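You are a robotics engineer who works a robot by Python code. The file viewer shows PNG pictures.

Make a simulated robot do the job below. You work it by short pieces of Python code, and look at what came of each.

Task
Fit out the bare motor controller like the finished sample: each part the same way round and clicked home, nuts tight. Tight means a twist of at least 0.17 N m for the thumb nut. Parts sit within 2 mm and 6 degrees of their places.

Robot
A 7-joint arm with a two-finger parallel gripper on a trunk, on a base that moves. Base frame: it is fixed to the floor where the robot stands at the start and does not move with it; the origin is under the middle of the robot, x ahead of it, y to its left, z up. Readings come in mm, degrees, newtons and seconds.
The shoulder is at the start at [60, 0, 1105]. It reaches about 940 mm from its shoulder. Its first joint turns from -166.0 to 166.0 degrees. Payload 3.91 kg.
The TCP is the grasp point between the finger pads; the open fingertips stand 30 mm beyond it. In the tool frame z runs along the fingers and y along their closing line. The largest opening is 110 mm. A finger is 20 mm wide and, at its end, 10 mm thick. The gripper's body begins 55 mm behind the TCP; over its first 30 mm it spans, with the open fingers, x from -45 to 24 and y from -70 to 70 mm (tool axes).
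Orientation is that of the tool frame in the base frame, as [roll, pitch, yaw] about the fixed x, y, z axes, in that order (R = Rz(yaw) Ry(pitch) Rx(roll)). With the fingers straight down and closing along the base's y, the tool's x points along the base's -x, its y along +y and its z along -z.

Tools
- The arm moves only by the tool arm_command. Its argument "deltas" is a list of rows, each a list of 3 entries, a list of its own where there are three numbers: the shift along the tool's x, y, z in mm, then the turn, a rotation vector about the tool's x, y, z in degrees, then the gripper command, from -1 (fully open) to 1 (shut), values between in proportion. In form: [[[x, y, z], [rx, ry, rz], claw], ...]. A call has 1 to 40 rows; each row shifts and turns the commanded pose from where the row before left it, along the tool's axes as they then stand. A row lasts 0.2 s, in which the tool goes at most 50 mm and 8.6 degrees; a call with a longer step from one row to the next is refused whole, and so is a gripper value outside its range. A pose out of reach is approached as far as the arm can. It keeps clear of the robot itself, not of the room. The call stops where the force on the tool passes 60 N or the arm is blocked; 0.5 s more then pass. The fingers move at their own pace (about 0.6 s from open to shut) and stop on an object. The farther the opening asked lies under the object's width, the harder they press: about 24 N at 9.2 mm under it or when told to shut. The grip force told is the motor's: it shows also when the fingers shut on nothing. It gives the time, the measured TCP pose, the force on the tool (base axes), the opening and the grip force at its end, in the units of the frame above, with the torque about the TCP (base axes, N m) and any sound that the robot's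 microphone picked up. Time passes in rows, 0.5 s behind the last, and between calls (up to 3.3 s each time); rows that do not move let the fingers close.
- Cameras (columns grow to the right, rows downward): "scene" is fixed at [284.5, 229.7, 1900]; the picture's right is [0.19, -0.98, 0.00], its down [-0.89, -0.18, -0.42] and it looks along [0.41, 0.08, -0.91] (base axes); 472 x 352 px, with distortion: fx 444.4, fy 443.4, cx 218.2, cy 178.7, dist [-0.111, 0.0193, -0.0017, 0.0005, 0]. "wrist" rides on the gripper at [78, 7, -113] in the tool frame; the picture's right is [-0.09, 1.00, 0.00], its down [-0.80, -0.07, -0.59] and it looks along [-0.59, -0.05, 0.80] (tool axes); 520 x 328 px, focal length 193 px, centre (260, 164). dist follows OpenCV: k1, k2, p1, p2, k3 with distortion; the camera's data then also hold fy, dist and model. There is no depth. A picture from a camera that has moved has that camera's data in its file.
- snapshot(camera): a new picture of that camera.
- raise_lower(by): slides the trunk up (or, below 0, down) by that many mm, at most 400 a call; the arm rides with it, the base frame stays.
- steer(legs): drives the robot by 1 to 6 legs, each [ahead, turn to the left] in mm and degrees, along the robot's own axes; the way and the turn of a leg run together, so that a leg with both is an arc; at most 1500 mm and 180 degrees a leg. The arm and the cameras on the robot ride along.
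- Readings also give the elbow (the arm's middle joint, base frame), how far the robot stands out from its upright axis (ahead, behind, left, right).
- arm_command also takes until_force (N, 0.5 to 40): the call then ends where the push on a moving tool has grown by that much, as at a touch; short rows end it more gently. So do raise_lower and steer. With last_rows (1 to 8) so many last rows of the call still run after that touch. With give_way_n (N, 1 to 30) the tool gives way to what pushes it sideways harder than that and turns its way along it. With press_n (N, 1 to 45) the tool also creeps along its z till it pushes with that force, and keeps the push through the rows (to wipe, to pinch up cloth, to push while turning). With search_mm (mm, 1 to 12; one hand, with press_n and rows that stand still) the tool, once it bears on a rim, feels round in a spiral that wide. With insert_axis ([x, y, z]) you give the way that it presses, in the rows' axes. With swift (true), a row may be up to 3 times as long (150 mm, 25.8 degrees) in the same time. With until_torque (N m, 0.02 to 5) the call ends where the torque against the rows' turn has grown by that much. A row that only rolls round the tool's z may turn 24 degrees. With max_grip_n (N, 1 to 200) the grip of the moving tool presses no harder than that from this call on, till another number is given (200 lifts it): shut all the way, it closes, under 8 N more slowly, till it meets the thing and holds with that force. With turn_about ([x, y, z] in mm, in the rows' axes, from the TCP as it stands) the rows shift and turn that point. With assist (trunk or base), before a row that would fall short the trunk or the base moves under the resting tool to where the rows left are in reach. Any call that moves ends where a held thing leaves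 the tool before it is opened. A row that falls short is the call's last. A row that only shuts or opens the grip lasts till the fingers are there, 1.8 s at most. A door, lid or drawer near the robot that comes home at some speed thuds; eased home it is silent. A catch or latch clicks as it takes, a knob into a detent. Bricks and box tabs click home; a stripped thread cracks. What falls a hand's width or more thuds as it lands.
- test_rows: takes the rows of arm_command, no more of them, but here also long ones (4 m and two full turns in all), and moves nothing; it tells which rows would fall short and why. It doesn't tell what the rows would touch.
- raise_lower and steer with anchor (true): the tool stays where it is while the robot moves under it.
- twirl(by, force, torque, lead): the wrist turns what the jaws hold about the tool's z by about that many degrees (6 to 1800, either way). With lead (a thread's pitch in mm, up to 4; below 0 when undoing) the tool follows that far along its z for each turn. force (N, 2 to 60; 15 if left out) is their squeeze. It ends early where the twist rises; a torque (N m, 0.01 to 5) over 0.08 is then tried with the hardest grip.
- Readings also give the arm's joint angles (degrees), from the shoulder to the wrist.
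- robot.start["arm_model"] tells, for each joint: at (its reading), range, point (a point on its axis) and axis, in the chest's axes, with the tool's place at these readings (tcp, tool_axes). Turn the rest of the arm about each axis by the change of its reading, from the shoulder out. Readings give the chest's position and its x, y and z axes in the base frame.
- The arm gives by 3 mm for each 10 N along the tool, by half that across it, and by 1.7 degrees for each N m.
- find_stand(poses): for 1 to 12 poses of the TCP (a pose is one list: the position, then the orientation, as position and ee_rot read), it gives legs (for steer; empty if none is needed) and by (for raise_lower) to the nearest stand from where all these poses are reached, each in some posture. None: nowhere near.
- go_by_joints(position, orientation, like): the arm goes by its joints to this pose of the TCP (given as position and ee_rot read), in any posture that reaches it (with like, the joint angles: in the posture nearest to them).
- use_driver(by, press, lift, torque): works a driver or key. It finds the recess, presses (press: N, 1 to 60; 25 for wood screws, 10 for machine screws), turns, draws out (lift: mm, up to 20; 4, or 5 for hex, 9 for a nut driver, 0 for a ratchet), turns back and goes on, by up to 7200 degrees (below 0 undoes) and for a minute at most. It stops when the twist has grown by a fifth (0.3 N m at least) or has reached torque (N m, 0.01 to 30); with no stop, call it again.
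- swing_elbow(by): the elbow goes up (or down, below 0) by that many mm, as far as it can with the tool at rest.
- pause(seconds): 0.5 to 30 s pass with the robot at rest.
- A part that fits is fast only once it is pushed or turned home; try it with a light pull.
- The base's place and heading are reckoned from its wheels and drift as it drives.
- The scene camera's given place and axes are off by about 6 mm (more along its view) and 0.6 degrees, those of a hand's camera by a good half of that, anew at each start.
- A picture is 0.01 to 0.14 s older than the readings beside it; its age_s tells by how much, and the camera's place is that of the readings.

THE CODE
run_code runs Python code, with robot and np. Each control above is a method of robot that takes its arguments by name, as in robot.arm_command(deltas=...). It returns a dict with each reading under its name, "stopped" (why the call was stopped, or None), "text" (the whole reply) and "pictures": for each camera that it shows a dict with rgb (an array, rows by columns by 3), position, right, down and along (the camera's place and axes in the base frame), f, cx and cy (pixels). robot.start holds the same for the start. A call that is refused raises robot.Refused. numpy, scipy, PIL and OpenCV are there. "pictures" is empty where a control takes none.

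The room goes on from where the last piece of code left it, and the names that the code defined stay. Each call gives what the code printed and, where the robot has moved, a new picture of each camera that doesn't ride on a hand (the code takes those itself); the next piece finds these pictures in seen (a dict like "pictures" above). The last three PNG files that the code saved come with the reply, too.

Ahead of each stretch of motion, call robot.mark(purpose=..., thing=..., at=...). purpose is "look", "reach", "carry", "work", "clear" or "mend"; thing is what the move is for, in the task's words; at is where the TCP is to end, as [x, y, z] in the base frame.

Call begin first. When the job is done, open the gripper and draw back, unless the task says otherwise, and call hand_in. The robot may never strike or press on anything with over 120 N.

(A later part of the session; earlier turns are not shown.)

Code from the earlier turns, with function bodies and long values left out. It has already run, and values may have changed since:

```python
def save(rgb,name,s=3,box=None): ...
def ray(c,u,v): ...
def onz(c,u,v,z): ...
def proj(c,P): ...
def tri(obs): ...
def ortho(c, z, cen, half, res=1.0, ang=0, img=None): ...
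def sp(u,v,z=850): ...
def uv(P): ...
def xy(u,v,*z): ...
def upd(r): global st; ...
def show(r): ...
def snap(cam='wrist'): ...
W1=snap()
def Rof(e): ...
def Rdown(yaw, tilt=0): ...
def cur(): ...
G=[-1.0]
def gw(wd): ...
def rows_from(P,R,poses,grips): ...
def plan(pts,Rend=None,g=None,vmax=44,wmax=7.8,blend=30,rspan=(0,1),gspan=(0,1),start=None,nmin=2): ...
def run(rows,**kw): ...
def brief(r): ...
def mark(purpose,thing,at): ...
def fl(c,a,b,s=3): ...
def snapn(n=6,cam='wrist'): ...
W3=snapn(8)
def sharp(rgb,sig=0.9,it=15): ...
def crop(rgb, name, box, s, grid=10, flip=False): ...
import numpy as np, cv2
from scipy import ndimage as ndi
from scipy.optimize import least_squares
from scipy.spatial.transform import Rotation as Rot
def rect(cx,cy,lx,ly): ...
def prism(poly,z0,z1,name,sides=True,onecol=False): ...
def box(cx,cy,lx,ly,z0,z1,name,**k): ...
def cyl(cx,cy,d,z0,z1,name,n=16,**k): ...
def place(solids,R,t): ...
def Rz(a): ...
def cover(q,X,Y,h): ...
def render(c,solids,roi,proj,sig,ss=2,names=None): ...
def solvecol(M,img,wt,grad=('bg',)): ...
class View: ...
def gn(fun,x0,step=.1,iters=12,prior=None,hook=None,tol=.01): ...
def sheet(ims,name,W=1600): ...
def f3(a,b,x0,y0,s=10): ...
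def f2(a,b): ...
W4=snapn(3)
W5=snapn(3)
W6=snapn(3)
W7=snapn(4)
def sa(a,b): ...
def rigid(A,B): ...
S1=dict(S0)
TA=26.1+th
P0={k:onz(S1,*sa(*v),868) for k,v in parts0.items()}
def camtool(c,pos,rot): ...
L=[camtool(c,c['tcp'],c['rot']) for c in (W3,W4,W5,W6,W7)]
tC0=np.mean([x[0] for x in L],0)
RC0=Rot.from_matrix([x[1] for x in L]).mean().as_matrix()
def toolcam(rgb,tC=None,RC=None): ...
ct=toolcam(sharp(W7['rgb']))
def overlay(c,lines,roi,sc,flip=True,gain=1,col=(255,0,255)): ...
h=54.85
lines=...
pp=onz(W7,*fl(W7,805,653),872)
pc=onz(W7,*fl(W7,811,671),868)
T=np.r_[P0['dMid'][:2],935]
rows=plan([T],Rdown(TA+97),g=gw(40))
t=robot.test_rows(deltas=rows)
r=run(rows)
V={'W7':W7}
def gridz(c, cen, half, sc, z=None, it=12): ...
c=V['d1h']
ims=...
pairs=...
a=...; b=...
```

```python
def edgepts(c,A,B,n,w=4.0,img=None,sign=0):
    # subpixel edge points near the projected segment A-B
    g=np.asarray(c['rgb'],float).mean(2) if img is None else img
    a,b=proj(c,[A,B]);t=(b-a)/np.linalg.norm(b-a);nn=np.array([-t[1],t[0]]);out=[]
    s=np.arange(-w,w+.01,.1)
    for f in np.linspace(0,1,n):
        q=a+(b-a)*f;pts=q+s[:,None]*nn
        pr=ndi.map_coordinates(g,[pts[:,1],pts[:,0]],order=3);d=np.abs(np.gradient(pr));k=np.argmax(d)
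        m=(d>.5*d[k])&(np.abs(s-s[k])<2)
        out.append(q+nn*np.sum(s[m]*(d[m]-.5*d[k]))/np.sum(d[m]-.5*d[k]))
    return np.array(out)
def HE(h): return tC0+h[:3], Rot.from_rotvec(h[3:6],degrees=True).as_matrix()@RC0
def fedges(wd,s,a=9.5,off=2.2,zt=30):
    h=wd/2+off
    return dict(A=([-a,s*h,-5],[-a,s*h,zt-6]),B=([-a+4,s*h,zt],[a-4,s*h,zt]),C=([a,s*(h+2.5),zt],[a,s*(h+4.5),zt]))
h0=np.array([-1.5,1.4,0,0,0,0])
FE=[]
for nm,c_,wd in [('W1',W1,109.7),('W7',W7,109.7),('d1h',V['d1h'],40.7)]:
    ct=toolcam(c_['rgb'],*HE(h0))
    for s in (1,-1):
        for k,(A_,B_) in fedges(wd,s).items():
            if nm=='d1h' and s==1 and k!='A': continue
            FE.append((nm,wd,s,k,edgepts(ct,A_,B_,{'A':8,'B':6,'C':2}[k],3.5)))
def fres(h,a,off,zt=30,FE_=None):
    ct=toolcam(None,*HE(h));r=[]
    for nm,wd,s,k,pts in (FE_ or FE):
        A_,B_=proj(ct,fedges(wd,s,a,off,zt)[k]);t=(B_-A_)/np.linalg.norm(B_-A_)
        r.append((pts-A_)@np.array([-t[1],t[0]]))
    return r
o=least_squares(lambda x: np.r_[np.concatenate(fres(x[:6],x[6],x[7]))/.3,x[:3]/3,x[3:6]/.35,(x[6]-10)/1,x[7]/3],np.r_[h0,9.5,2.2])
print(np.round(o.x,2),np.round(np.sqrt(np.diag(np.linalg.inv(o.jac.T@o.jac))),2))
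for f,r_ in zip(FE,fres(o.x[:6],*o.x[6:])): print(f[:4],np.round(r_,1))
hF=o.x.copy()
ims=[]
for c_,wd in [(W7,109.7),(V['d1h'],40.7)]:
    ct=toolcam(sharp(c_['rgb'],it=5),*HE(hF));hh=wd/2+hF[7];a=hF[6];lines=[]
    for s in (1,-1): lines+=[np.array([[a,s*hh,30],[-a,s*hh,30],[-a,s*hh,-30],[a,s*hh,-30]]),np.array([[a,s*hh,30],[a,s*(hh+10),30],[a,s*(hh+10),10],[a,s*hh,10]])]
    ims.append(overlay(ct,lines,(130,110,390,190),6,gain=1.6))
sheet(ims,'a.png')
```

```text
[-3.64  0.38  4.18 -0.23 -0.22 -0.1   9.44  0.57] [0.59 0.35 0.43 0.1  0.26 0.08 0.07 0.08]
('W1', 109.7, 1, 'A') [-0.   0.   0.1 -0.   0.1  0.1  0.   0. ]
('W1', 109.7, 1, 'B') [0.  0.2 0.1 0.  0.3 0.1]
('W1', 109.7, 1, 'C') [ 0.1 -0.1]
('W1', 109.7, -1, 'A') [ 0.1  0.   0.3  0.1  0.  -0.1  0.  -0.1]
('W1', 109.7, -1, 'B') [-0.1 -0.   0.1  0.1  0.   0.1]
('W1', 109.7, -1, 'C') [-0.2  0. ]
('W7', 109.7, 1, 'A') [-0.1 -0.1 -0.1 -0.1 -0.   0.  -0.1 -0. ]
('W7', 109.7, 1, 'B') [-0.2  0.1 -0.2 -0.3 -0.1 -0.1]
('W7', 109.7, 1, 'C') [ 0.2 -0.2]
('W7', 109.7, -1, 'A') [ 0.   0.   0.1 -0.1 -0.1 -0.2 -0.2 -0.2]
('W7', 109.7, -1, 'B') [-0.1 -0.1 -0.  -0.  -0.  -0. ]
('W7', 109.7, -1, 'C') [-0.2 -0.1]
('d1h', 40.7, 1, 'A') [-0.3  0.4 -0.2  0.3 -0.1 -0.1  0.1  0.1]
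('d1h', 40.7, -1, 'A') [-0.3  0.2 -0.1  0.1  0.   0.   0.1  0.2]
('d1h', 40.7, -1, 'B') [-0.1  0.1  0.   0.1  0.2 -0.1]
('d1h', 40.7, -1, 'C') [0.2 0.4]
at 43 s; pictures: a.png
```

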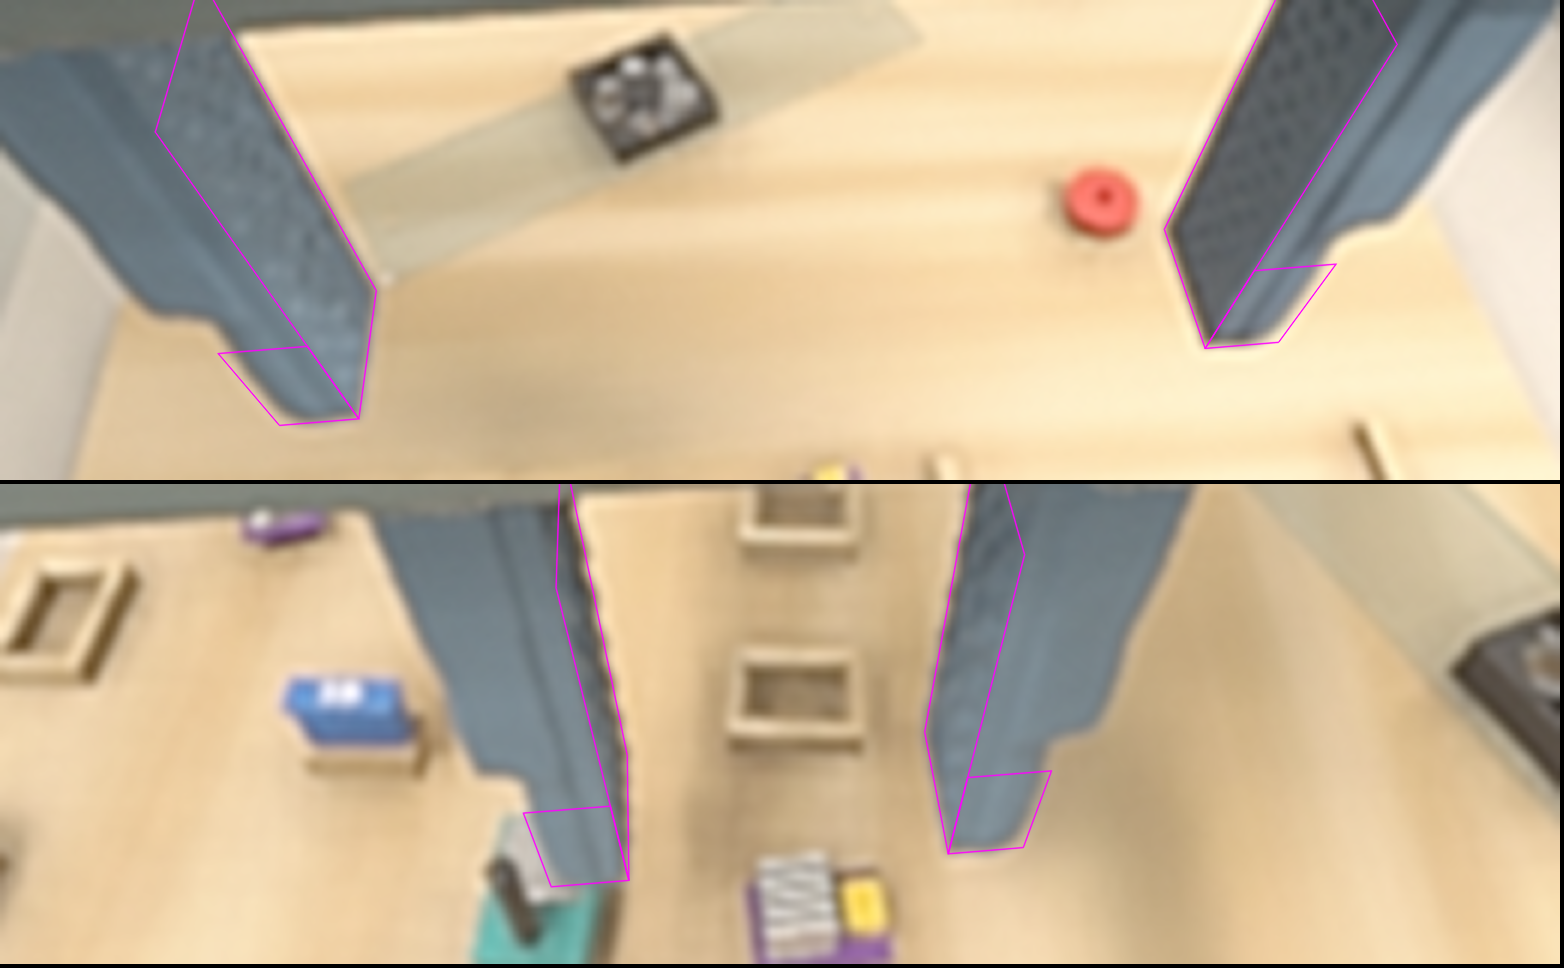

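```python
H=hF[:6].copy()
WT=[0.0]   # weight of the TCP reading against the picture's own camera pose
def toolpose(c,wt=None):
    wt=WT[0] if wt is None else wt
    Rg=np.stack([c['right'],c['down'],c['along']],1); R=Rot.from_matrix(Rg@RC0.T); p_=np.array(c['position'])-R.apply(tC0)
    if wt>0:
        R=R*Rot.from_rotvec(wt*(R.inv()*Rof(c['rot'])).as_rotvec()); p_=p_*(1-wt)+wt*c['tcp']
    return p_,R
def cam(c,h=None,d=None,wt=None):
    h=H if h is None else h
    p_,R=toolpose(c,wt)
    if d is not None: p_=p_+d[:3]; R=Rot.from_rotvec(d[3:],degrees=True)*R
    R=R.as_matrix();tC,RC=HE(h);M=R@RC
    return dict(rgb=c['rgb'],position=p_+R@tC,right=M[:,0],down=M[:,1],along=M[:,2],f=c['f'],cx=260.,cy=164.)
def fmask(wd,grow=3):
    ct=toolcam(None,*HE(H));m=np.zeros((328,520),np.uint8);hh=wd/2+.3
    for s in (1,-1):
        for (y0,y1,z0,z1) in [(hh,hh+10,8,30),(hh,hh+20,-50,11),(hh,hh+26,-50,-20)]:
            P=np.array([[x,s*y,z] for x in(-10,10) for y in (y0,y1) for z in (z0,z1)]);q=cv2.convexHull(np.round(proj(ct,P)).astype(np.int32));cv2.fillConvexPoly(m,q,1)
    cv2.fillPoly(m,[np.array([[0,260],[100,199],[400,180],[430,200],[520,300],[520,328],[0,328]])],1)
    return 1.-cv2.dilate(m,np.ones((2*grow+1,)*2,np.uint8))
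D=dict(drv=dict(lx=15.5,ly=21,t=3,sx=11,sy=11,sh=8,so=3,px=6.5,py=5.5,ph=4,po=-7),
 fuse=dict(lx=6,ly=19,t=14,tx=4,ty=6),hold=dict(lx=18,ly=23,w=2.5,t=5),fan=dict(l=36,t=8),stick=dict(lx=6,ly=30,t=5),
 relay=dict(lx=20,ly=16,t=16),term=dict(lx=24,ly=12,t=15,hz=5,hs=3),radio=dict(lx=24,ly=17,t=5,cx=13,cy=13,ch=2,co=-4,ax=8,ad=4,ah=20),
 mcu=dict(lx=46,ly=20,t=4,ux=9,uy=8,uh=3,uo=-20,cx=9,cy=9,ch=1,co=1),disp=dict(lx=38,ly=30,t=8,sx=30,sy=15,so=4.5,bo=-9.5,bp=9,bd=4.5),nut=dict(d=26,t=8,hd=5))
def model(kind,d,n=''):
    g=lambda k:d[k]
    if kind=='drv': return [box(0,0,d['lx'],d['ly'],0,d['t'],n+'b'),box(0,d['po'],d['px'],d['py'],d['t'],d['t']+d['ph'],n+'p'),box(0,d['so'],d['sx'],d['sy'],d['t'],d['t']+d['sh'],n+'k')]
    if kind=='fuse': return [box(0,0,d['lx'],d['ly'],0,d['t'],n+'b'),box(0,0,d['tx'],d['ty'],d['t'],d['t'],n+'x')]
    if kind in('relay','stick'): return [box(0,0,d['lx'],d['ly'],0,d['t'],n+'b')]
    if kind=='fan': return [box(0,0,d['l'],d['l'],0,d['t'],n+'b'),cyl(0,0,d['l']*.8,d['t'],d['t'],n+'c'),cyl(0,0,d['l']*.35,d['t'],d['t'],n+'h')]
    if kind=='hold':
        lx,ly,w_,t=d['lx'],d['ly'],d['w'],d['t'];I=rect(0,0,lx-2*w_,ly-2*w_);O=rect(0,0,lx,ly)
        inner=[(n+'i%d'%i,np.array([[*I[(i+1)%4],0],[*I[i],0],[*I[i],t],[*I[(i+1)%4],t]])) for i in range(4)]
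        outer=prism(O,0,t,n+'o')[1:]
        top=[(n+'t',np.array([[*O[i],t],[*O[(i+1)%4],t],[*I[(i+1)%4],t],[*I[i],t]])) for i in range(4)]
        return [prism(I,0,0,n+'f'),inner,outer+top]
    if kind=='term':
        S=[box(0,0,d['lx'],d['ly'],0,d['t'],n+'b')]
        S.append(sum([cyl(x,0,2.8,d['t'],d['t'],n+'c',n=8) for x in (-7.5,-2.5,2.5,7.5)],[]))
        y=-d['ly']/2;a=d['hs']/2;z=d['hz']
        S.append([(n+'h',np.array([[x-a,y,z-a],[x+a,y,z-a],[x+a,y,z+a],[x-a,y,z+a]])) for x in (-7.5,-2.5,2.5,7.5)])
        return S
    if kind=='radio': return [box(0,0,d['lx'],d['ly'],0,d['t'],n+'b'),box(d['co'],0,d['cx'],d['cy'],d['t'],d['t']+d['ch'],n+'c'),cyl(d['ax'],0,d['ad'],d['t'],d['t']+d['ah'],n+'a',n=8,onecol=True)]
    if kind=='mcu': return [box(0,0,d['lx'],d['ly'],0,d['t'],n+'b'),box(d['co'],0,d['cx'],d['cy'],d['t'],d['t']+d['ch'],n+'c'),box(d['uo'],0,d['ux'],d['uy'],d['t'],d['t']+d['uh'],n+'u')]
    if kind=='disp': return [box(0,0,d['lx'],d['ly'],0,d['t'],n+'b'),box(0,d['so'],d['sx'],d['sy'],d['t'],d['t'],n+'s'),sum([cyl(x*d['bp'],d['bo'],d['bd'],d['t']+.5,d['t']+.5,n+'k',n=8) for x in (-1,0,1)],[])]
    if kind=='nut': return [cyl(0,0,d['d'],0,d['t'],n+'b',n=20),cyl(0,0,d['hd'],d['t'],d['t'],n+'h',n=8)]
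def solid(kind,d,pose,o=None,n=''):
    # pose: x,y,z, direction of the part's +Y (deg) [, tilt about X, tilt about Y]
    R=Rz(pose[3]-90)
    if len(pose)>4: R=R@Rot.from_euler('xy',pose[4:6],degrees=True).as_matrix()
    S=place(model(kind,d,n),R,np.array(pose[:3],float))
    if kind=='drv' and o is not None:
        if np.dot(R[:,1],np.array(o)-pose[:3])<0: S=[S[0],S[2],S[1]]
    return S
def joint(items,free,pics,iters=10,freeH=False,dview=False,show_=True,sc=8,fin=True,out='a.png',margin=4,dprior=(.4,.1)):
    # items: name->(kind,dimkey,pose,[views]); free: list of (name,index,prior) or (dimkey,dim,prior)
    x0=[];pr=[];stp=[]
    for a,b,p_ in free:
        x0.append(items[a][2][b] if isinstance(b,int) else D[a][b]);pr.append(p_);stp.append(.4 if b in(3,4,5) else .12)
    nf=len(x0);vn=sorted({v for it in items.values() for v in it[3]})
    if freeH: x0+=list(H);pr+=[1e3]*6;stp+=[.12]*3+[.04]*3
    nh=len(x0)
    if dview: x0+=[0]*6*len(vn);pr+=([dprior[0]]*3+[dprior[1]]*3)*len(vn);stp+=([.12]*3+[.04]*3)*len(vn)
    def unpack(x):
        poses={k:list(v[2]) for k,v in items.items()};dd={k:dict(v) for k,v in D.items()}
        for (a,b,_),val in zip(free,x): (poses if isinstance(b,int) else dd)[a][b]=val
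        h=x[nf:nf+6] if freeH else H
        cs={v:(cam(pics[v],h,x[nh+6*i:nh+6*i+6] if dview else None) if 'tcp' in pics[v] else pics[v]) for i,v in enumerate(vn)}
        return poses,dd,h,cs
    poses,dd,h,cs=unpack(np.array(x0,float));VW={};cache={}
    for k,it in items.items():
        for v in it[3]:
            vw=View(cs[v],solid(it[0],dd[it[1]],poses[k],cs[v]['position']),proj,margin=margin,sig=SIG,mask=fmask(pics[v]['w'],2) if 'w' in pics[v] else None)
            if vw.ok: VW[k,v]=vw
    def fun(x):
        poses,dd,h,cs=unpack(x);R_=[]
        for (k,v),vw in VW.items():
            it=items[k];key=(k,v,tuple(poses[k]),tuple(dd[it[1]].values()),tuple(cs[v]['position']),tuple(cs[v]['along']),tuple(cs[v]['right']))
            if key not in cache: cache[key]=vw.res(solid(it[0],dd[it[1]],poses[k],cs[v]['position']),cs[v])
            R_.append(cache[key])
        if freeH and fin: R_.append(30*np.r_[np.concatenate(fres(h,hF[6],hF[7]))/.3,h[:3]/3,h[3:]/.35])
        last[0]=x
        return np.concatenate(R_)
    last=[None]
    def hook():
        cache.clear();fun(last[0])
        for vw in VW.values(): vw.reweight()
        cache.clear()
    x,sd,rms=gn(fun,x0,stp,iters,pr,hook)
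    cache.clear();fun(x);poses,dd,h,cs=unpack(x)
    if show_: sheet([vw.pic(solid(items[k][0],dd[items[k][1]],poses[k],cs[v]['position']),sc,cs[v]) for (k,v),vw in VW.items()],out)
    return dict(poses=poses,dims=dd,h=h,sd=dict(zip([(a,b) for a,b,_ in free],np.round(sd,2))),rms=rms,dv={v:np.round(x[nh+6*i:nh+6*i+6],2) for i,v in enumerate(vn)} if dview else None,sdh=sd[nf:nh])
SIG=1.0
for n,a,b in pairs:
    c1,c2=cam(V['d1h']),cam(W7);P,e=tri([(c1,*fl(c,*a)),(c2,*fl(W7,*b))]);print(n,uv(P),e)
```

```text
fan [944.9 112.  872.2] [array([ 0.1, -0. ]), array([0., 0.])]
hold4 [794.7 111.1 863.3] [array([ 0., -0.]), array([0., 0.])]
stick [795.3  34.5 862.8] [array([ 0., -0.]), array([0., 0.])]
pot [806.7  66.4 869. ] [array([-0.2,  0.1]), array([-0.1, -0.1])]
fb [716.5  98.7 878.1] [array([-0.3,  0.2]), array([-0.2, -0.2])]
fbr [716.4  13.2 877.6] [array([-0.8,  0.7]), array([-0.5, -0.3])]
sink [795.4  64.9 875.2] [array([ 0.5, -0.4]), array([0.2, 0.3])]
at 43 s; pictures: none, as the robot has not moved
```

```python
import time;t0=time.time()
def U(u,v,z,a=0): return list(xy(u,v))+[z,TA+a]
items=dict(d=('drv','drv',U(799,65.5,862,180+8),['W7','d1h']),h4=('hold','hold',U(794.7,111.1,858),['W7','d1h']),fb=('fuse','fuse',U(716.5,98.7,864),['W7','d1h']),fbr=('fuse','fuse',U(716.4,13.2,864),['W7','d1h']),st=('stick','stick',U(795.3,34.5,858),['W7','d1h']))
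free=[(k,i,5) for k in items for i in range(4)]+[(k,d_,3) for k in ('drv','hold','fuse','stick') for d_ in D[k]]
res=joint(items,free,V,iters=12,sc=8)
def rep(res,dims=()):
    for k,p_ in res['poses'].items(): print(k,uv(p_[:3]),'ang',round(p_[3]-TA,1),np.round(p_[4:],1),'sd',[float(res['sd'].get((k,i),0)) for i in range(len(p_))])
    for k in dims: print(k,{a:(round(float(b),1),float(res['sd'].get((k,a),0))) for a,b in res['dims'][k].items()})
    print('rms',round(res['rms'],2),'h',np.round(res['h'],2),res['dv'] or '')
rep(res,('drv','hold','fuse','stick'));print(time.time()-t0)
```

```text
d [799.5  65.1 861.1] ang 190.2 [] sd [0.11, 0.15, 0.71, 0.5]
h4 [794.6 110.3 856.8] ang 0.5 [] sd [0.11, 0.15, 0.62, 0.47]
fb [716.2  98.6 864.1] ang -1.6 [] sd [0.1, 0.1, 0.33, 0.77]
fbr [715.8  13.4 862.9] ang 1.9 [] sd [0.09, 0.06, 0.39, 0.42]
st [795.2  34.3 857.6] ang 0.5 [] sd [0.11, 0.07, 0.59, 0.2]
drv {'lx': (16.3, 0.31), 'ly': (21.5, 0.29), 't': (4.5, 0.71), 'sx': (12.7, 0.35), 'sy': (11.3, 0.21), 'sh': (10.8, 0.74), 'so': (3.7, 0.14), 'px': (8.8, 0.48), 'py': (6.2, 0.24), 'ph': (3.3, 0.64), 'po': (-7.3, 0.13)}
hold {'lx': (19.3, 0.19), 'ly': (24.3, 0.16), 'w': (3.2, 0.12), 't': (7.4, 0.59)}
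fuse {'lx': (6.9, 0.13), 'ly': (19.8, 0.13), 't': (13.9, 0.35), 'tx': (5.1, 0.16), 'ty': (7.9, 0.18)}
stick {'lx': (6.4, 0.11), 'ly': (33.1, 0.26), 't': (3.5, 0.66)}
rms 6.02 h [-3.64  0.38  4.18 -0.23 -0.22 -0.1 ] 
4.7634437084198
at 43 s; pictures: a.png
```

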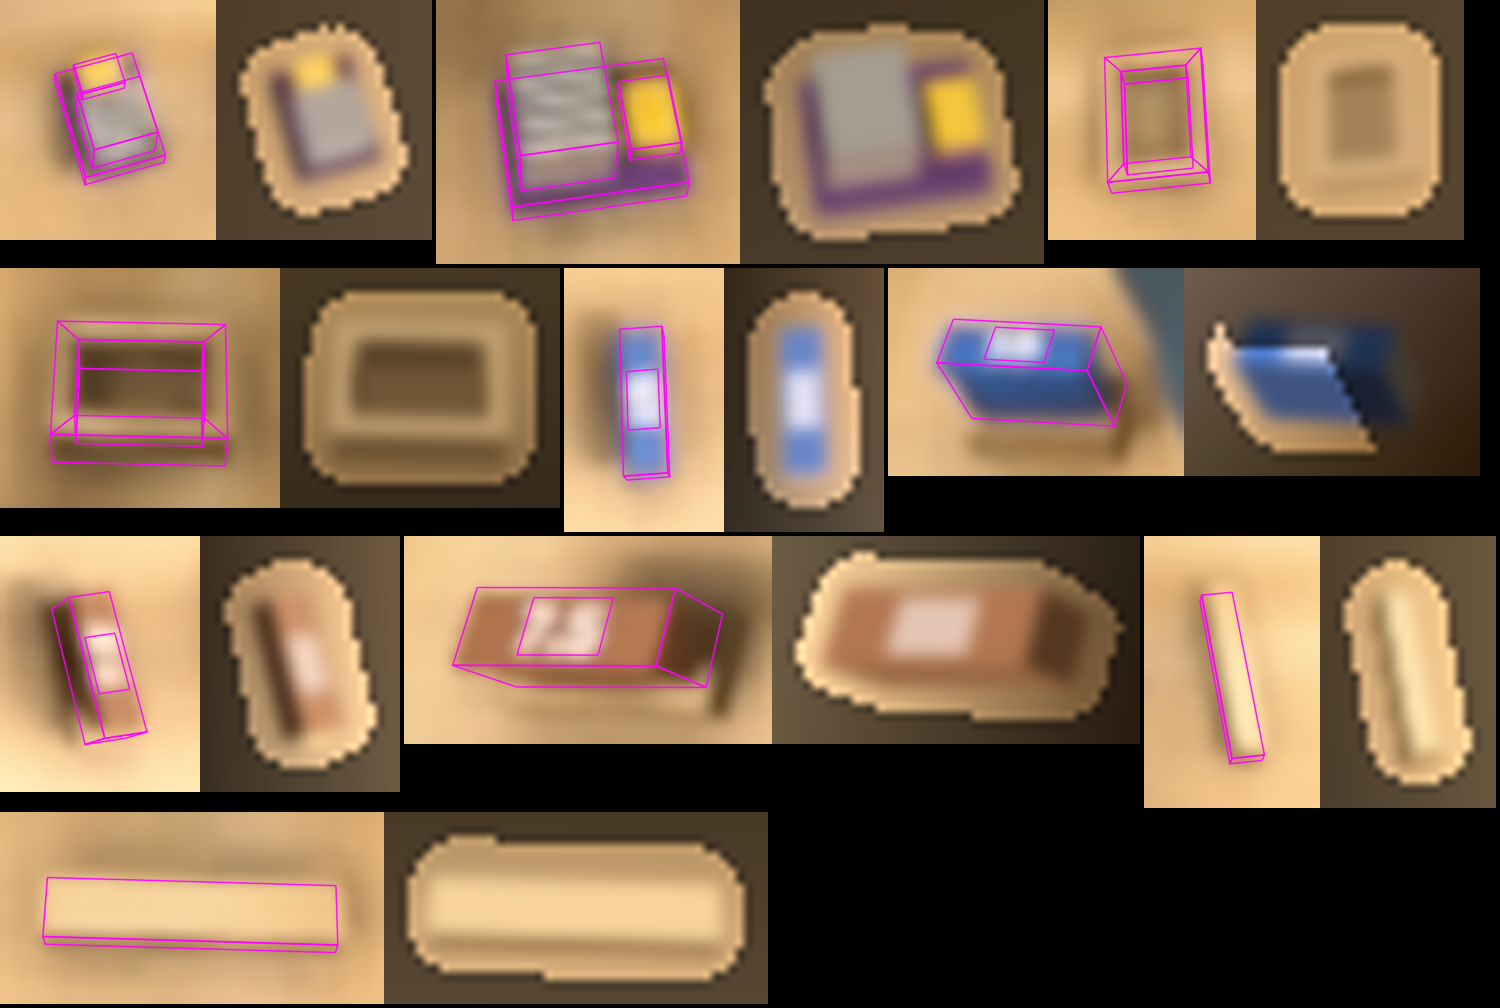

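```python
for k in ('drv','hold','fuse','stick'): D[k]={a:float(b) for a,b in res['dims'][k].items()}
pd=res['poses']['d']
def here(c):  # tool pose that goes with a picture
    return toolpose(c)
T=np.array([pd[0],pd[1],891.6]); Rg=Rdown(pd[3]-90)
rows=plan([T+[0,0,20],T],Rg,g=gw(32),vmax=18,rspan=(0,.5),start=here(V['d1h']),blend=10)
print(len(rows))
mark('reach','driver module',T)
r=run(rows); brief(r)
V['d1g']=c=snapn(5); p_,R_=here(c); print('target',T,'cam-derived',p_.round(2),R_.as_euler('xyz',degrees=True).round(2),Rg.as_euler('xyz',degrees=True).round(2))
items=dict(d=('drv','drv',list(pd),['d1g']))
r1=joint(items,[('d',i,5) for i in (0,1,3)],V,sc=12);rep(r1)
save(c['rgb'][::-1,::-1],'w.png',5,(130,120,390,290))
```

```text
5
t 44.2 p [693.5, 403.0, 889.7] rot [179.9, 0.0, -54.5] F [-0.7, 0.7, -0.3] M [0.01, -0.02, 0.02] w 32.4 gf 0.1 | stop: None | snd: None
target [692.99784444 403.94096453 891.6       ] cam-derived [693.68 403.26 891.62] [-1.7999e+02  1.4000e-01 -5.4590e+01] [-180.      0.    -54.18]
d [799.2  64.8 861.1] ang 191.6 [] sd [0.07, 0.08, 0.0, 0.57]
rms 6.73 h [-3.64  0.38  4.18 -0.23 -0.22 -0.1 ]
at 44 s; pictures: scene, a.png, w.png
```

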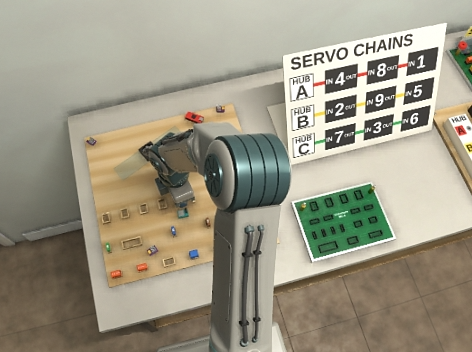

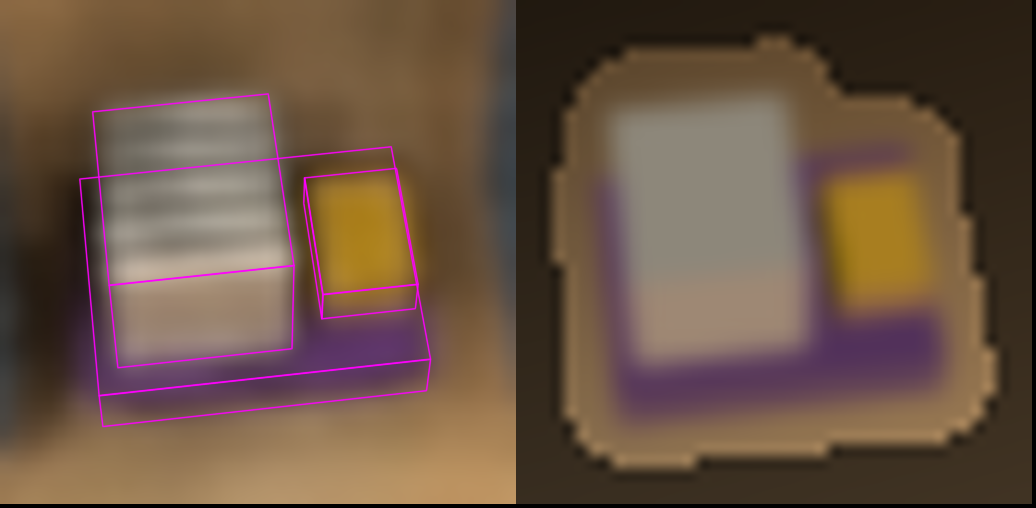

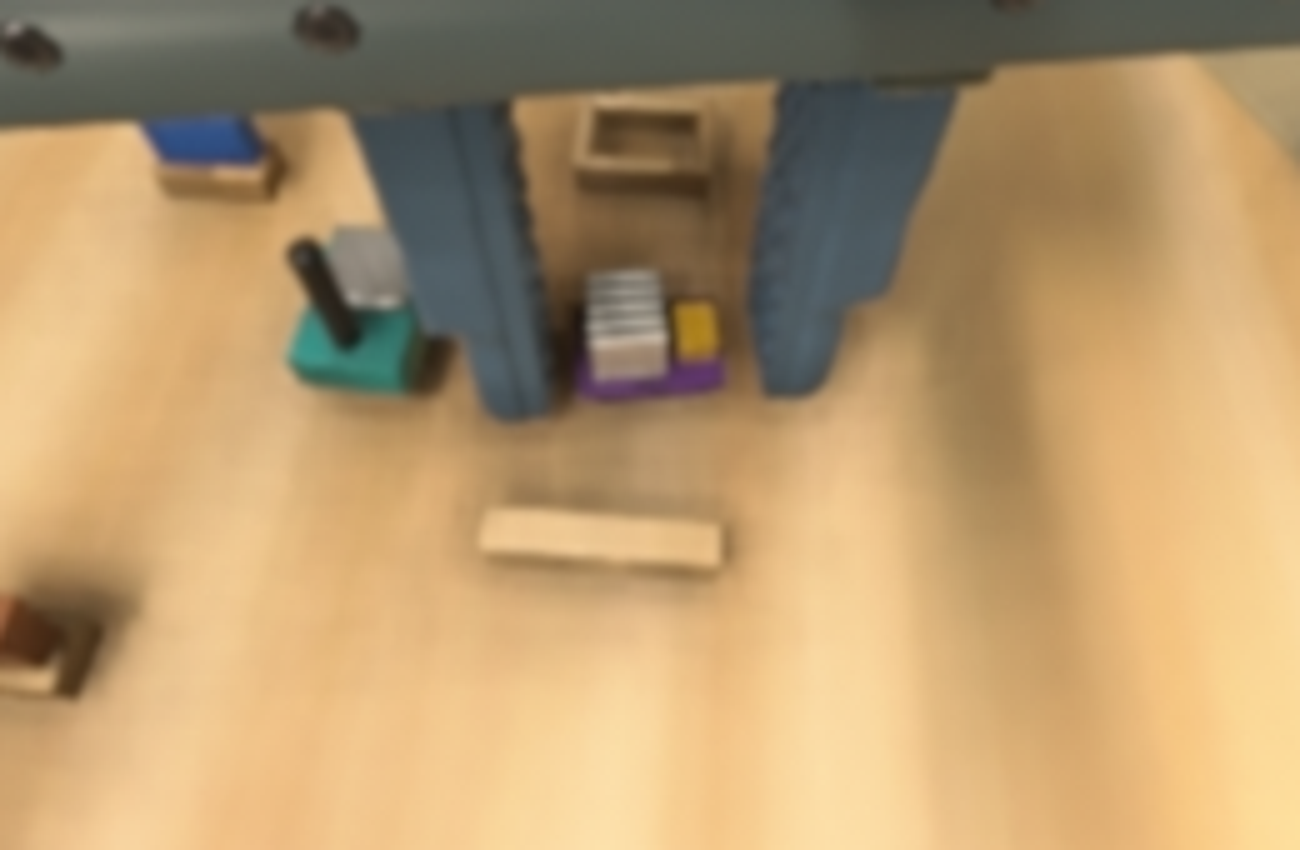

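```python
items=dict(d=('drv','drv',list(pd),['W7','d1h','d1g']),h4=('hold','hold',res['poses']['h4'],['W7','d1h','d1g']),st=('stick','stick',res['poses']['st'],['W7','d1h','d1g']),fbr=('fuse','fuse',res['poses']['fbr'],['W7','d1h','d1g']))
free=[(k,i,5) for k in items for i in range(4)]+[(k,d_,3) for k in ('drv','hold','stick') for d_ in D[k]]
r2=joint(items,free,V,iters=12,sc=6);rep(r2,('drv','hold','stick'))
def sb(a,b): return (280+a/10-.5,170+b/10-.5)
sock0=dict(d1=(343,362),d2=(490,323),d3=(637,285),d4=(785,248),t1=(345,514),t2=(483,478),t3=(753,406),t4=(886,371),f1=(345,653),f2=(437,628),f3=(529,603),f4=(623,580),r1=(780,540),r2=(929,497),mcu=(480,770),radio=(729,703),disp=(955,640))
cor=[onz(S1,*sb(*q),860) for q in [(322,921),(1162,686),(915,121),(115,318)]]
print([uv(q) for q in cor]); cb=np.mean(cor,0); e=(cor[2]+cor[3]-cor[0]-cor[1]); e2=cor[1]+cor[2]-cor[0]-cor[3]
print('centre',uv(cb),np.degrees(np.arctan2(e[1],e[0]))-TA,np.degrees(np.arctan2(e2[1],e2[0]))+90-TA)
for k,q in sock0.items():
    P=uv(onz(S1,*sb(*q),864))-uv(cb); print(k,round(-P[1],1),round(P[0],1))
print('studs',[uv(onz(S1,*sb(*q),860))-uv(cb) for q in [(219,395),(898,222)]],[uv(onz(S1,*sb(*q),z))-uv(cb) for q in [(247,333),(945,165)] for z in (895,905)])
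```

```text
d [799.6  65.1 860.9] ang 190.2 [] sd [0.09, 0.13, 0.48, 0.38]
h4 [794.2 110.1 856.1] ang 3.3 [] sd [0.1, 0.15, 0.33, 0.36]
st [794.7  34.2 856. ] ang 0.8 [] sd [0.08, 0.06, 0.5, 0.13]
fbr [716.5  12.9 865.4] ang 0.4 [] sd [0.09, 0.03, 0.14, 0.22]
drv {'lx': (16.4, 0.27), 'ly': (22.9, 0.22), 't': (3.4, 0.48), 'sx': (11.7, 0.25), 'sy': (10.8, 0.13), 'sh': (13.2, 0.45), 'so': (3.8, 0.09), 'px': (9.2, 0.24), 'py': (6.3, 0.15), 'ph': (3.9, 0.31), 'po': (-7.2, 0.09)}
hold {'lx': (18.4, 0.13), 'ly': (24.3, 0.13), 'w': (2.8, 0.07), 't': (8.1, 0.26)}
stick {'lx': (6.2, 0.08), 'ly': (33.8, 0.17), 't': (6.0, 0.54)}
rms 6.08 h [-3.64  0.38  4.18 -0.23 -0.22 -0.1 ] 
[array([ 552.5, -204.6,  860. ]), array([ 551.5, -426.9,  860. ]), array([ 710.6, -426.5,  860. ]), array([ 713.2, -206.3,  860. ])]
centre [ 632.  -316.1  860. ] -0.2384023783632898 -0.4621403555612744
d1 -59.1 53.6
d2 -19.4 53.7
d3 20.8 53.5
d4 61.6 53.0
t1 -72.4 15.4
t2 -35.8 15.2
t3 37.3 15.0
t4 73.9 14.8
f1 -84.6 -18.6
f2 -60.5 -18.5
f3 -36.3 -18.6
f4 -11.5 -19.2
r1 30.5 -20.0
r2 71.3 -19.5
mcu -62.9 -55.3
radio 2.4 -55.8
disp 63.1 -56.0
studs [array([54.6, 91.1,  0. ]), array([ 53.3, -94.8,   0. ])] [array([57.2, 89.3, 35. ]), array([54. , 92.4, 45. ]), array([ 53.6, -96.1,  35. ]), array([ 50.4, -91.2,  45. ])]
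at 44 s; pictures: a.png
```

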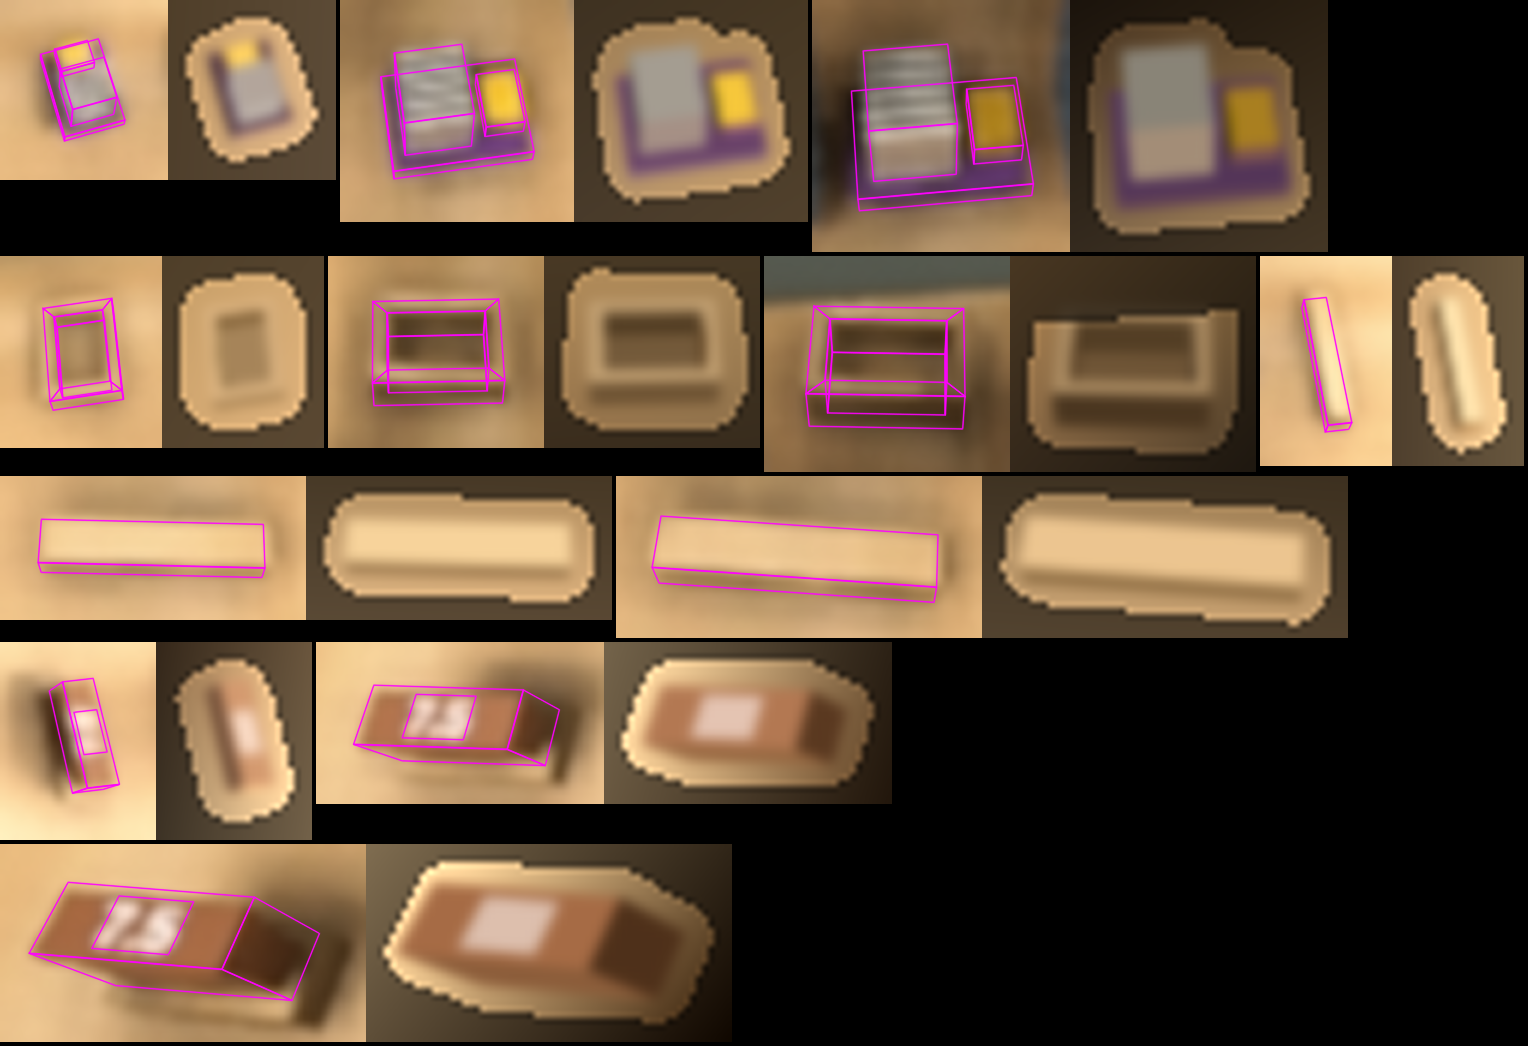

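```python
mark('reach','driver module',T)
r=run([[[0,0,0.5],[0,0,0],gw(26)],[[0,0,0],[0,0,0],1]]); brief(r)
V['d1c']=c=snapn(5); p_,R_=here(c); print('cam-derived',p_.round(2),R_.as_euler('xyz',degrees=True).round(2))
save(sharp(c['rgb'],it=6)[::-1,::-1],'w.png',10,(200,140,320,230))
```

```text
t 44.9 p [693.4, 403.1, 889.6] rot [180.0, 0.0, -54.5] F [-0.4, 0.2, -0.4] M [0.0, -0.02, -0.01] w 22.0 gf 24.3 | stop: None | snd: None
cam-derived [693.59 403.43 891.39] [-1.7999e+02  1.2000e-01 -5.4580e+01]
at 45 s; pictures: scene, w.png
```

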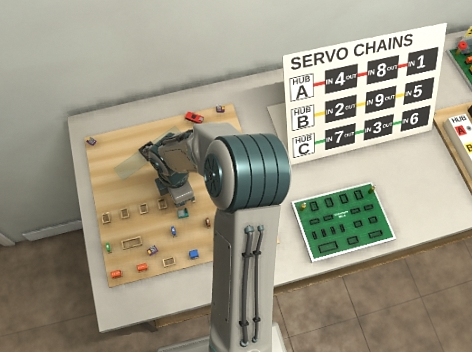

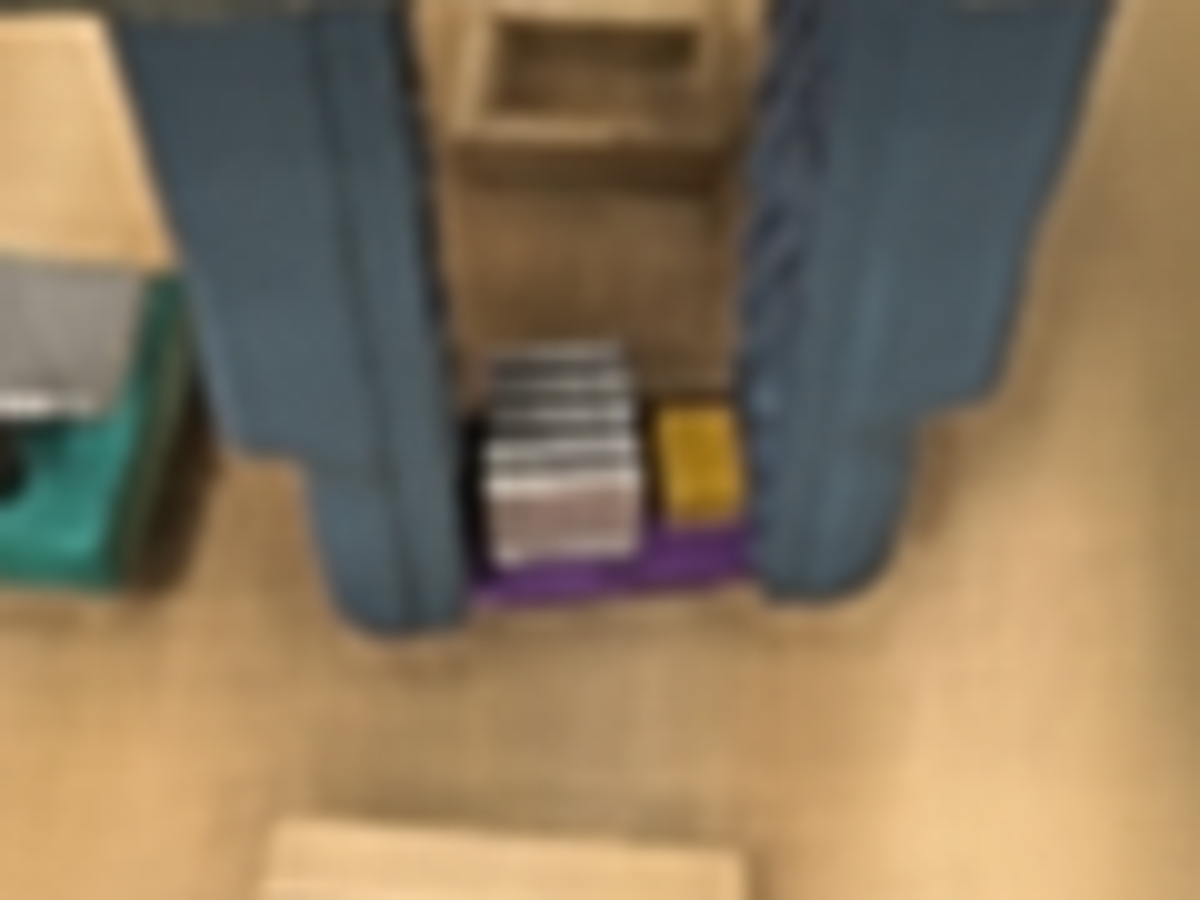

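```python
def yawof(R):
    d=R.apply([-1,0,0]); return np.degrees(np.arctan2(d[1],d[0]))
YAW=[TA+100.]   # unwrapped hand yaw
def unwrap(y): return y+360*np.round((YAW[0]-y)/360)
def go(pts,yaw=None,g=None,vmax=44,wmax=8.2,blend=30,rspan=(0,1),gspan=(0,1),start=None,nmin=2,tilt=None):
    P0_,R0=start or here(snapn(1))
    y0=unwrap(yawof(R0)); y1=y0 if yaw is None else yaw
    Rend=Rdown(y1) if tilt is None else tilt*Rdown(y1)
    Rres=(Rot.from_euler('z',y1-y0,degrees=True)*R0).inv()*Rend; rv=Rres.as_rotvec(degrees=True)
    pts=[P0_]+[np.array(q,float) for q in pts];path=[pts[0]]
    for i in range(1,len(pts)-1):
        a,b,c=pts[i-1],pts[i],pts[i+1]
        bl=blend[i-1] if hasattr(blend,'__len__') else blend
        la,lc=np.linalg.norm(a-b),np.linalg.norm(c-b)
        if la<1e-6 or lc<1e-6: continue
        A=b+(a-b)/la*min(bl,la*(.5 if i>1 else .9));C=b+(c-b)/lc*min(bl,lc*(.5 if i<len(pts)-2 else .9))
        for t in np.linspace(0,1,12): path.append((1-t)**2*A+2*t*(1-t)*b+t*t*C)
    path.append(pts[-1]); path=np.array(path)
    s=np.r_[0,np.cumsum(np.linalg.norm(np.diff(path,axis=0),axis=1)+1e-9)]; L=s[-1]
    A=np.hypot(y1-y0,np.linalg.norm(rv))
    for n in range(nmin,200):
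        v=np.minimum(1,np.minimum((np.arange(n)+.8)/2.2,(n-np.arange(n)-.4)/2.6)); f=np.cumsum(v)/v.sum()
        fr=np.clip((f-rspan[0])/(rspan[1]-rspan[0]),0,1)
        if np.diff(np.r_[0,f]).max()*L<=vmax and np.diff(np.r_[0,fr]).max()*A<=wmax: break
    poses=[(np.array([np.interp(a*L,s,path[:,k]) for k in range(3)]),Rot.from_euler('z',(y1-y0)*b,degrees=True)*R0*Rot.from_rotvec(rv*b,degrees=True)) for a,b in zip(f,fr)]
    g0=G[0]; g1=g0 if g is None else g
    return rows_from(P0_,R0,poses,[g1 if a>=gspan[0] else g0 for a in f]),y1
def move(pts,yaw=None,check=True,kw={},**k):
    rows,y1=go(pts,yaw,**k)
    if check and len(rows)<=40:
        t=robot.test_rows(deltas=rows)['text']
        assert 'every row is in reach' in t,t
    r=run(rows,**kw); YAW[0]=y1; brief(r); return r
def look(name,n=4):
    V[name]=c=snapn(n); p_,R_=here(c); print(name,'tool',uv(p_),'yaw',round(unwrap(yawof(R_))-TA,2),'lean',np.round(np.degrees(R_.apply([0,0,1])[:2]),2),'read-cam',np.round(c['tcp']-p_,1)); return c
p_,R_=here(V['d1c'])
T=xy(632+53.3,-316-61,935)
mark('carry','driver module',np.r_[T[:2],895])
r=move([p_+[0,0,65],np.r_[T[:2],965],T],TA-90,blend=[40,30],rspan=(.04,.97))
c=look('d1b',5); print(r['joint angles']); save(c['rgb'][::-1,::-1],'w.png',4,(70,120,450,328))
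```

```text
t 50.9 p [782.3, -44.3, 934.9] rot [-179.9, 0.4, 115.7] F [-0.8, 0.2, 0.6] M [0.02, -0.02, -0.01] w 22.0 gf 23.6 | stop: None | snd: None
d1b tool [ 687.  -376.6  933.9] yaw -89.82 lean [-0.05 -0.35] read-cam [ 0.  -1.3  1. ]
[41.0, 43.6, -14.2, 92.2, 13.1, 45.7, 29.0]
at 51 s; pictures: scene, w.png
```

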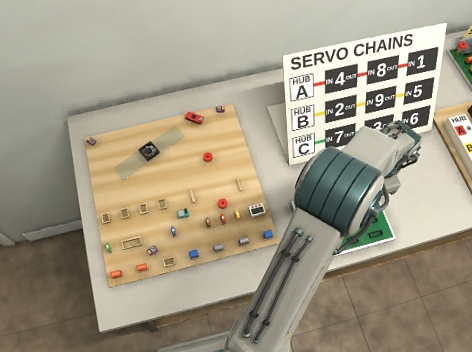

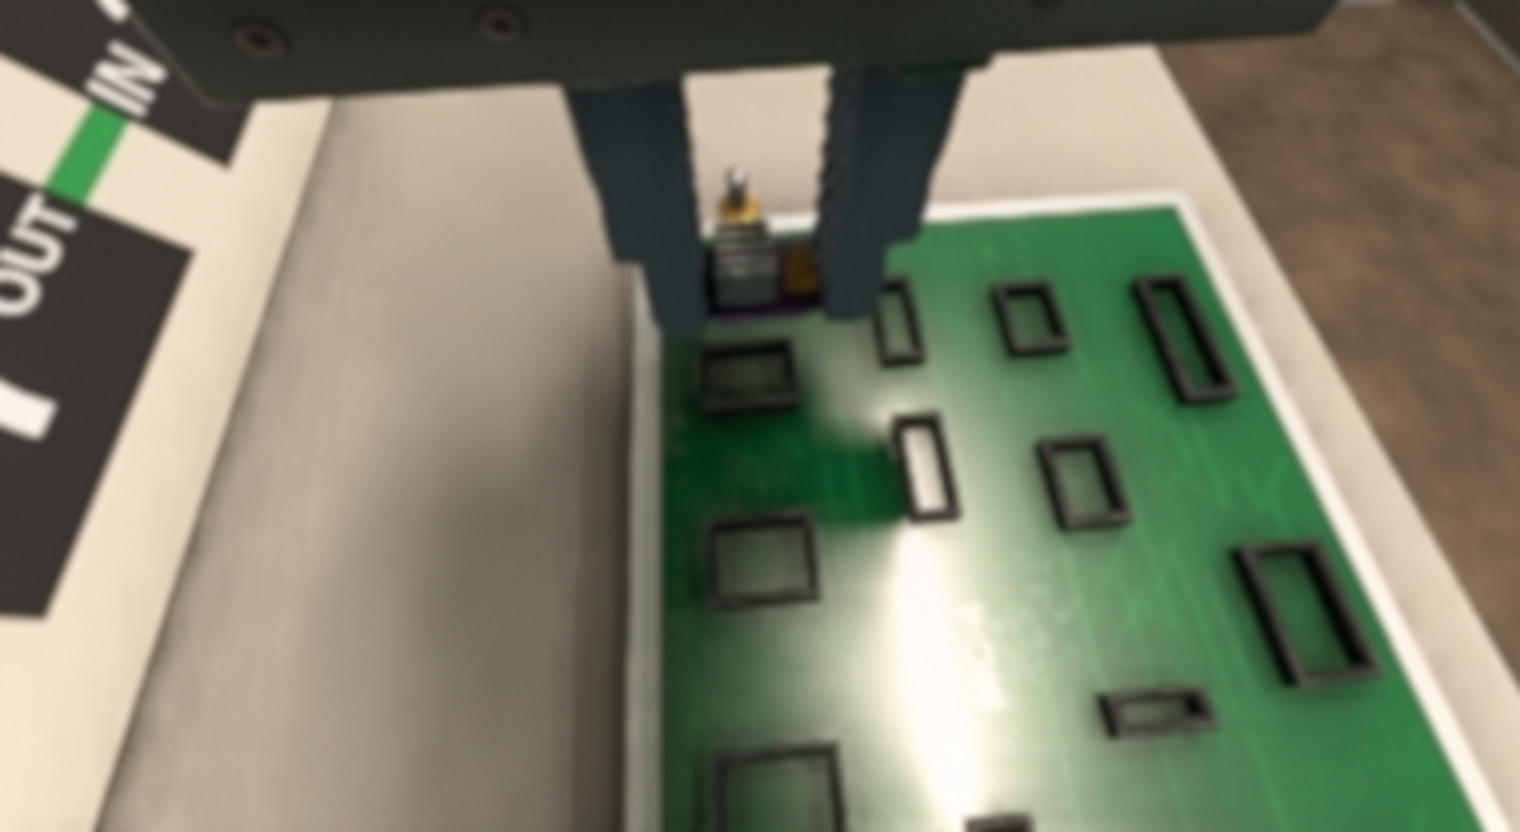

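```python
for k in ('drv','hold','stick'): D[k]={a:float((b+D[k][a])/2) for a,b in r2['dims'][k].items()}
D['drv']['ly']=22.0;D['drv']['lx']=16.0
D.update(sd=dict(lx=17,ly=22,w=2,t=5),st=dict(lx=24,ly=11,w=2,t=5),sf=dict(lx=8,ly=20,w=2,t=5),sr=dict(lx=19,ly=16,w=2,t=5),sm=dict(lx=46,ly=20,w=2,t=5),sra=dict(lx=25,ly=18,w=2,t=5),sdi=dict(lx=35,ly=14,w=2,t=5))
LAY=dict(d1=(-60,54,'sd'),d2=(-20,54,'sd'),d3=(20,54,'sd'),d4=(60,54,'sd'),t1=(-72,15,'st'),t2=(-36,15,'st'),t3=(36,15,'st'),t4=(72,15,'st'),f1=(-84,-19,'sf'),f2=(-60,-19,'sf'),f3=(-36,-19,'sf'),f4=(-12,-19,'sf'),r1=(30,-19,'sr'),r2=(70,-19,'sr'),mcu=(-62,-55,'sm'),radio=(2,-55,'sra'),disp=(62,-55,'sdi'))
cc=cam(V['d1b'])
obs=dict(d4=(749,372),d3=(761,557),t3=(924,465),r1=(1083,481),r2=(1030,317),disp=(1185,338),radio=(1305,611),f4=(1157,710))
for z in (860,865,870):
    Q=np.array([onz(cc,519-(70+a/4-.5),327-(120+b/4-.5),z)[:2] for a,b in obs.values()]);L_=np.array([LAY[k][:2] for k in obs],float)
    R_,t_,th,sc=rigid(L_,Q);print(z,uv(t_),th+90-TA,sc,np.round((Q-t_)@R_,1).tolist())
```

```text
860 [ 635.9 -314.6] -0.7889083480580013 1.0251536522036697 [[61.3, 55.0], [19.4, 55.1], [36.0, 16.2], [29.9, -19.1], [71.0, -18.7], [62.4, -56.4], [1.2, -56.6], [-13.1, -19.6]]
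865 [ 637.6 -313.3] -0.7889083480580013 0.997072505583517 [[60.5, 53.4], [19.8, 53.5], [35.9, 15.7], [30.0, -18.8], [70.0, -18.3], [61.6, -55.0], [2.0, -55.2], [-11.8, -19.2]]
870 [ 639.4 -312. ] -0.7889083480580155 0.9689913589633651 [[59.8, 51.7], [20.2, 51.8], [35.8, 15.1], [30.1, -18.4], [69.0, -18.0], [60.8, -53.6], [2.9, -53.8], [-10.6, -18.8]]
at 51 s; pictures: none, as the robot has not moved
```

```python
BRD=[*xy(637.5,-313.4),859.5,TA-0.8]
def sockpose(k,B=None):
    B=BRD if B is None else B
    X,Y=LAY[k][:2];q=Rz(B[3]-90)@np.array([X,Y,0])+np.array(B[:3]);return [q[0],q[1],q[2],B[3]]
items={k:('hold',LAY[k][2],sockpose(k),['d1b']) for k in obs}
free=[(k,i,3) for k in items for i in (0,1)]+[(k,d_,2) for k in ('sd','st','sf','sr','sra','sdi') for d_ in ('lx','ly','w')]
for tt in (4,5,6,7):
    for k in ('sd','st','sf','sr','sra','sdi','sm'): D[k]['t']=tt
    BRD[2]=864.5-tt
    items={k:('hold',LAY[k][2],sockpose(k),['d1b']) for k in obs}
    r3=joint(items,free,V,iters=8,sc=6,show_=tt==5,margin=3);print(tt,r3['rms'])
    if tt==5: r35=r3
rep(r35,('sd','st','sf','sr','sra','sdi'))
Q=np.array([r35['poses'][k][:2] for k in obs]);R_,t_,th,sc=rigid(L_,Q);print(uv(t_),th+90-TA,sc,np.round((Q-t_)@R_,2).tolist())
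```

```text
4 5.001347434257107
5 4.892323092920168
6 4.801604820161208
7 4.866378775533765
d4 [ 690.6 -373.5  859.5] ang -0.8 [] sd [0.1, 0.11, 0.0, 0.0]
d3 [ 691.1 -333.6  859.5] ang -0.8 [] sd [0.04, 0.05, 0.0, 0.0]
t3 [ 652.8 -349.2  859.5] ang -0.8 [] sd [0.02, 0.03, 0.0, 0.0]
r1 [ 617.6 -343.4  859.5] ang -0.8 [] sd [0.04, 0.08, 0.0, 0.0]
r2 [ 617.2 -384.   859.5] ang -0.8 [] sd [0.05, 0.08, 0.0, 0.0]
disp [ 580.6 -375.8  859.5] ang -0.8 [] sd [0.05, 0.09, 0.0, 0.0]
radio [ 581.4 -315.1  859.5] ang -0.8 [] sd [0.04, 0.05, 0.0, 0.0]
f4 [ 617.9 -301.   859.5] ang -0.8 [] sd [0.07, 0.04, 0.0, 0.0]
sd {'lx': (18.3, 0.11), 'ly': (22.8, 0.08), 'w': (2.4, 0.04), 't': (5.0, 0.0)}
st {'lx': (23.7, 0.07), 'ly': (12.1, 0.05), 'w': (2.7, 0.05), 't': (5.0, 0.0)}
sf {'lx': (7.0, 0.08), 'ly': (19.2, 0.15), 'w': (2.4, 0.11), 't': (5.0, 0.0)}
sr {'lx': (19.2, 0.09), 'ly': (15.1, 0.08), 'w': (1.9, 0.07), 't': (5.0, 0.0)}
sra {'lx': (24.7, 0.13), 'ly': (17.2, 0.08), 'w': (2.1, 0.07), 't': (5.0, 0.0)}
sdi {'lx': (33.7, 0.17), 'ly': (13.7, 0.12), 'w': (2.5, 0.12), 't': (5.0, 0.0)}
rms 4.89 h [-3.64  0.38  4.18 -0.23 -0.22 -0.1 ] 
[ 636.8 -313.5] -0.1813014060683571 1.0096323934898144 [[59.89, 54.06], [19.99, 54.43], [35.66, 16.15], [29.98, -19.07], [70.59, -19.31], [62.53, -55.94], [1.77, -55.41], [-12.42, -18.9]]
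at 51 s; pictures: a.png
```

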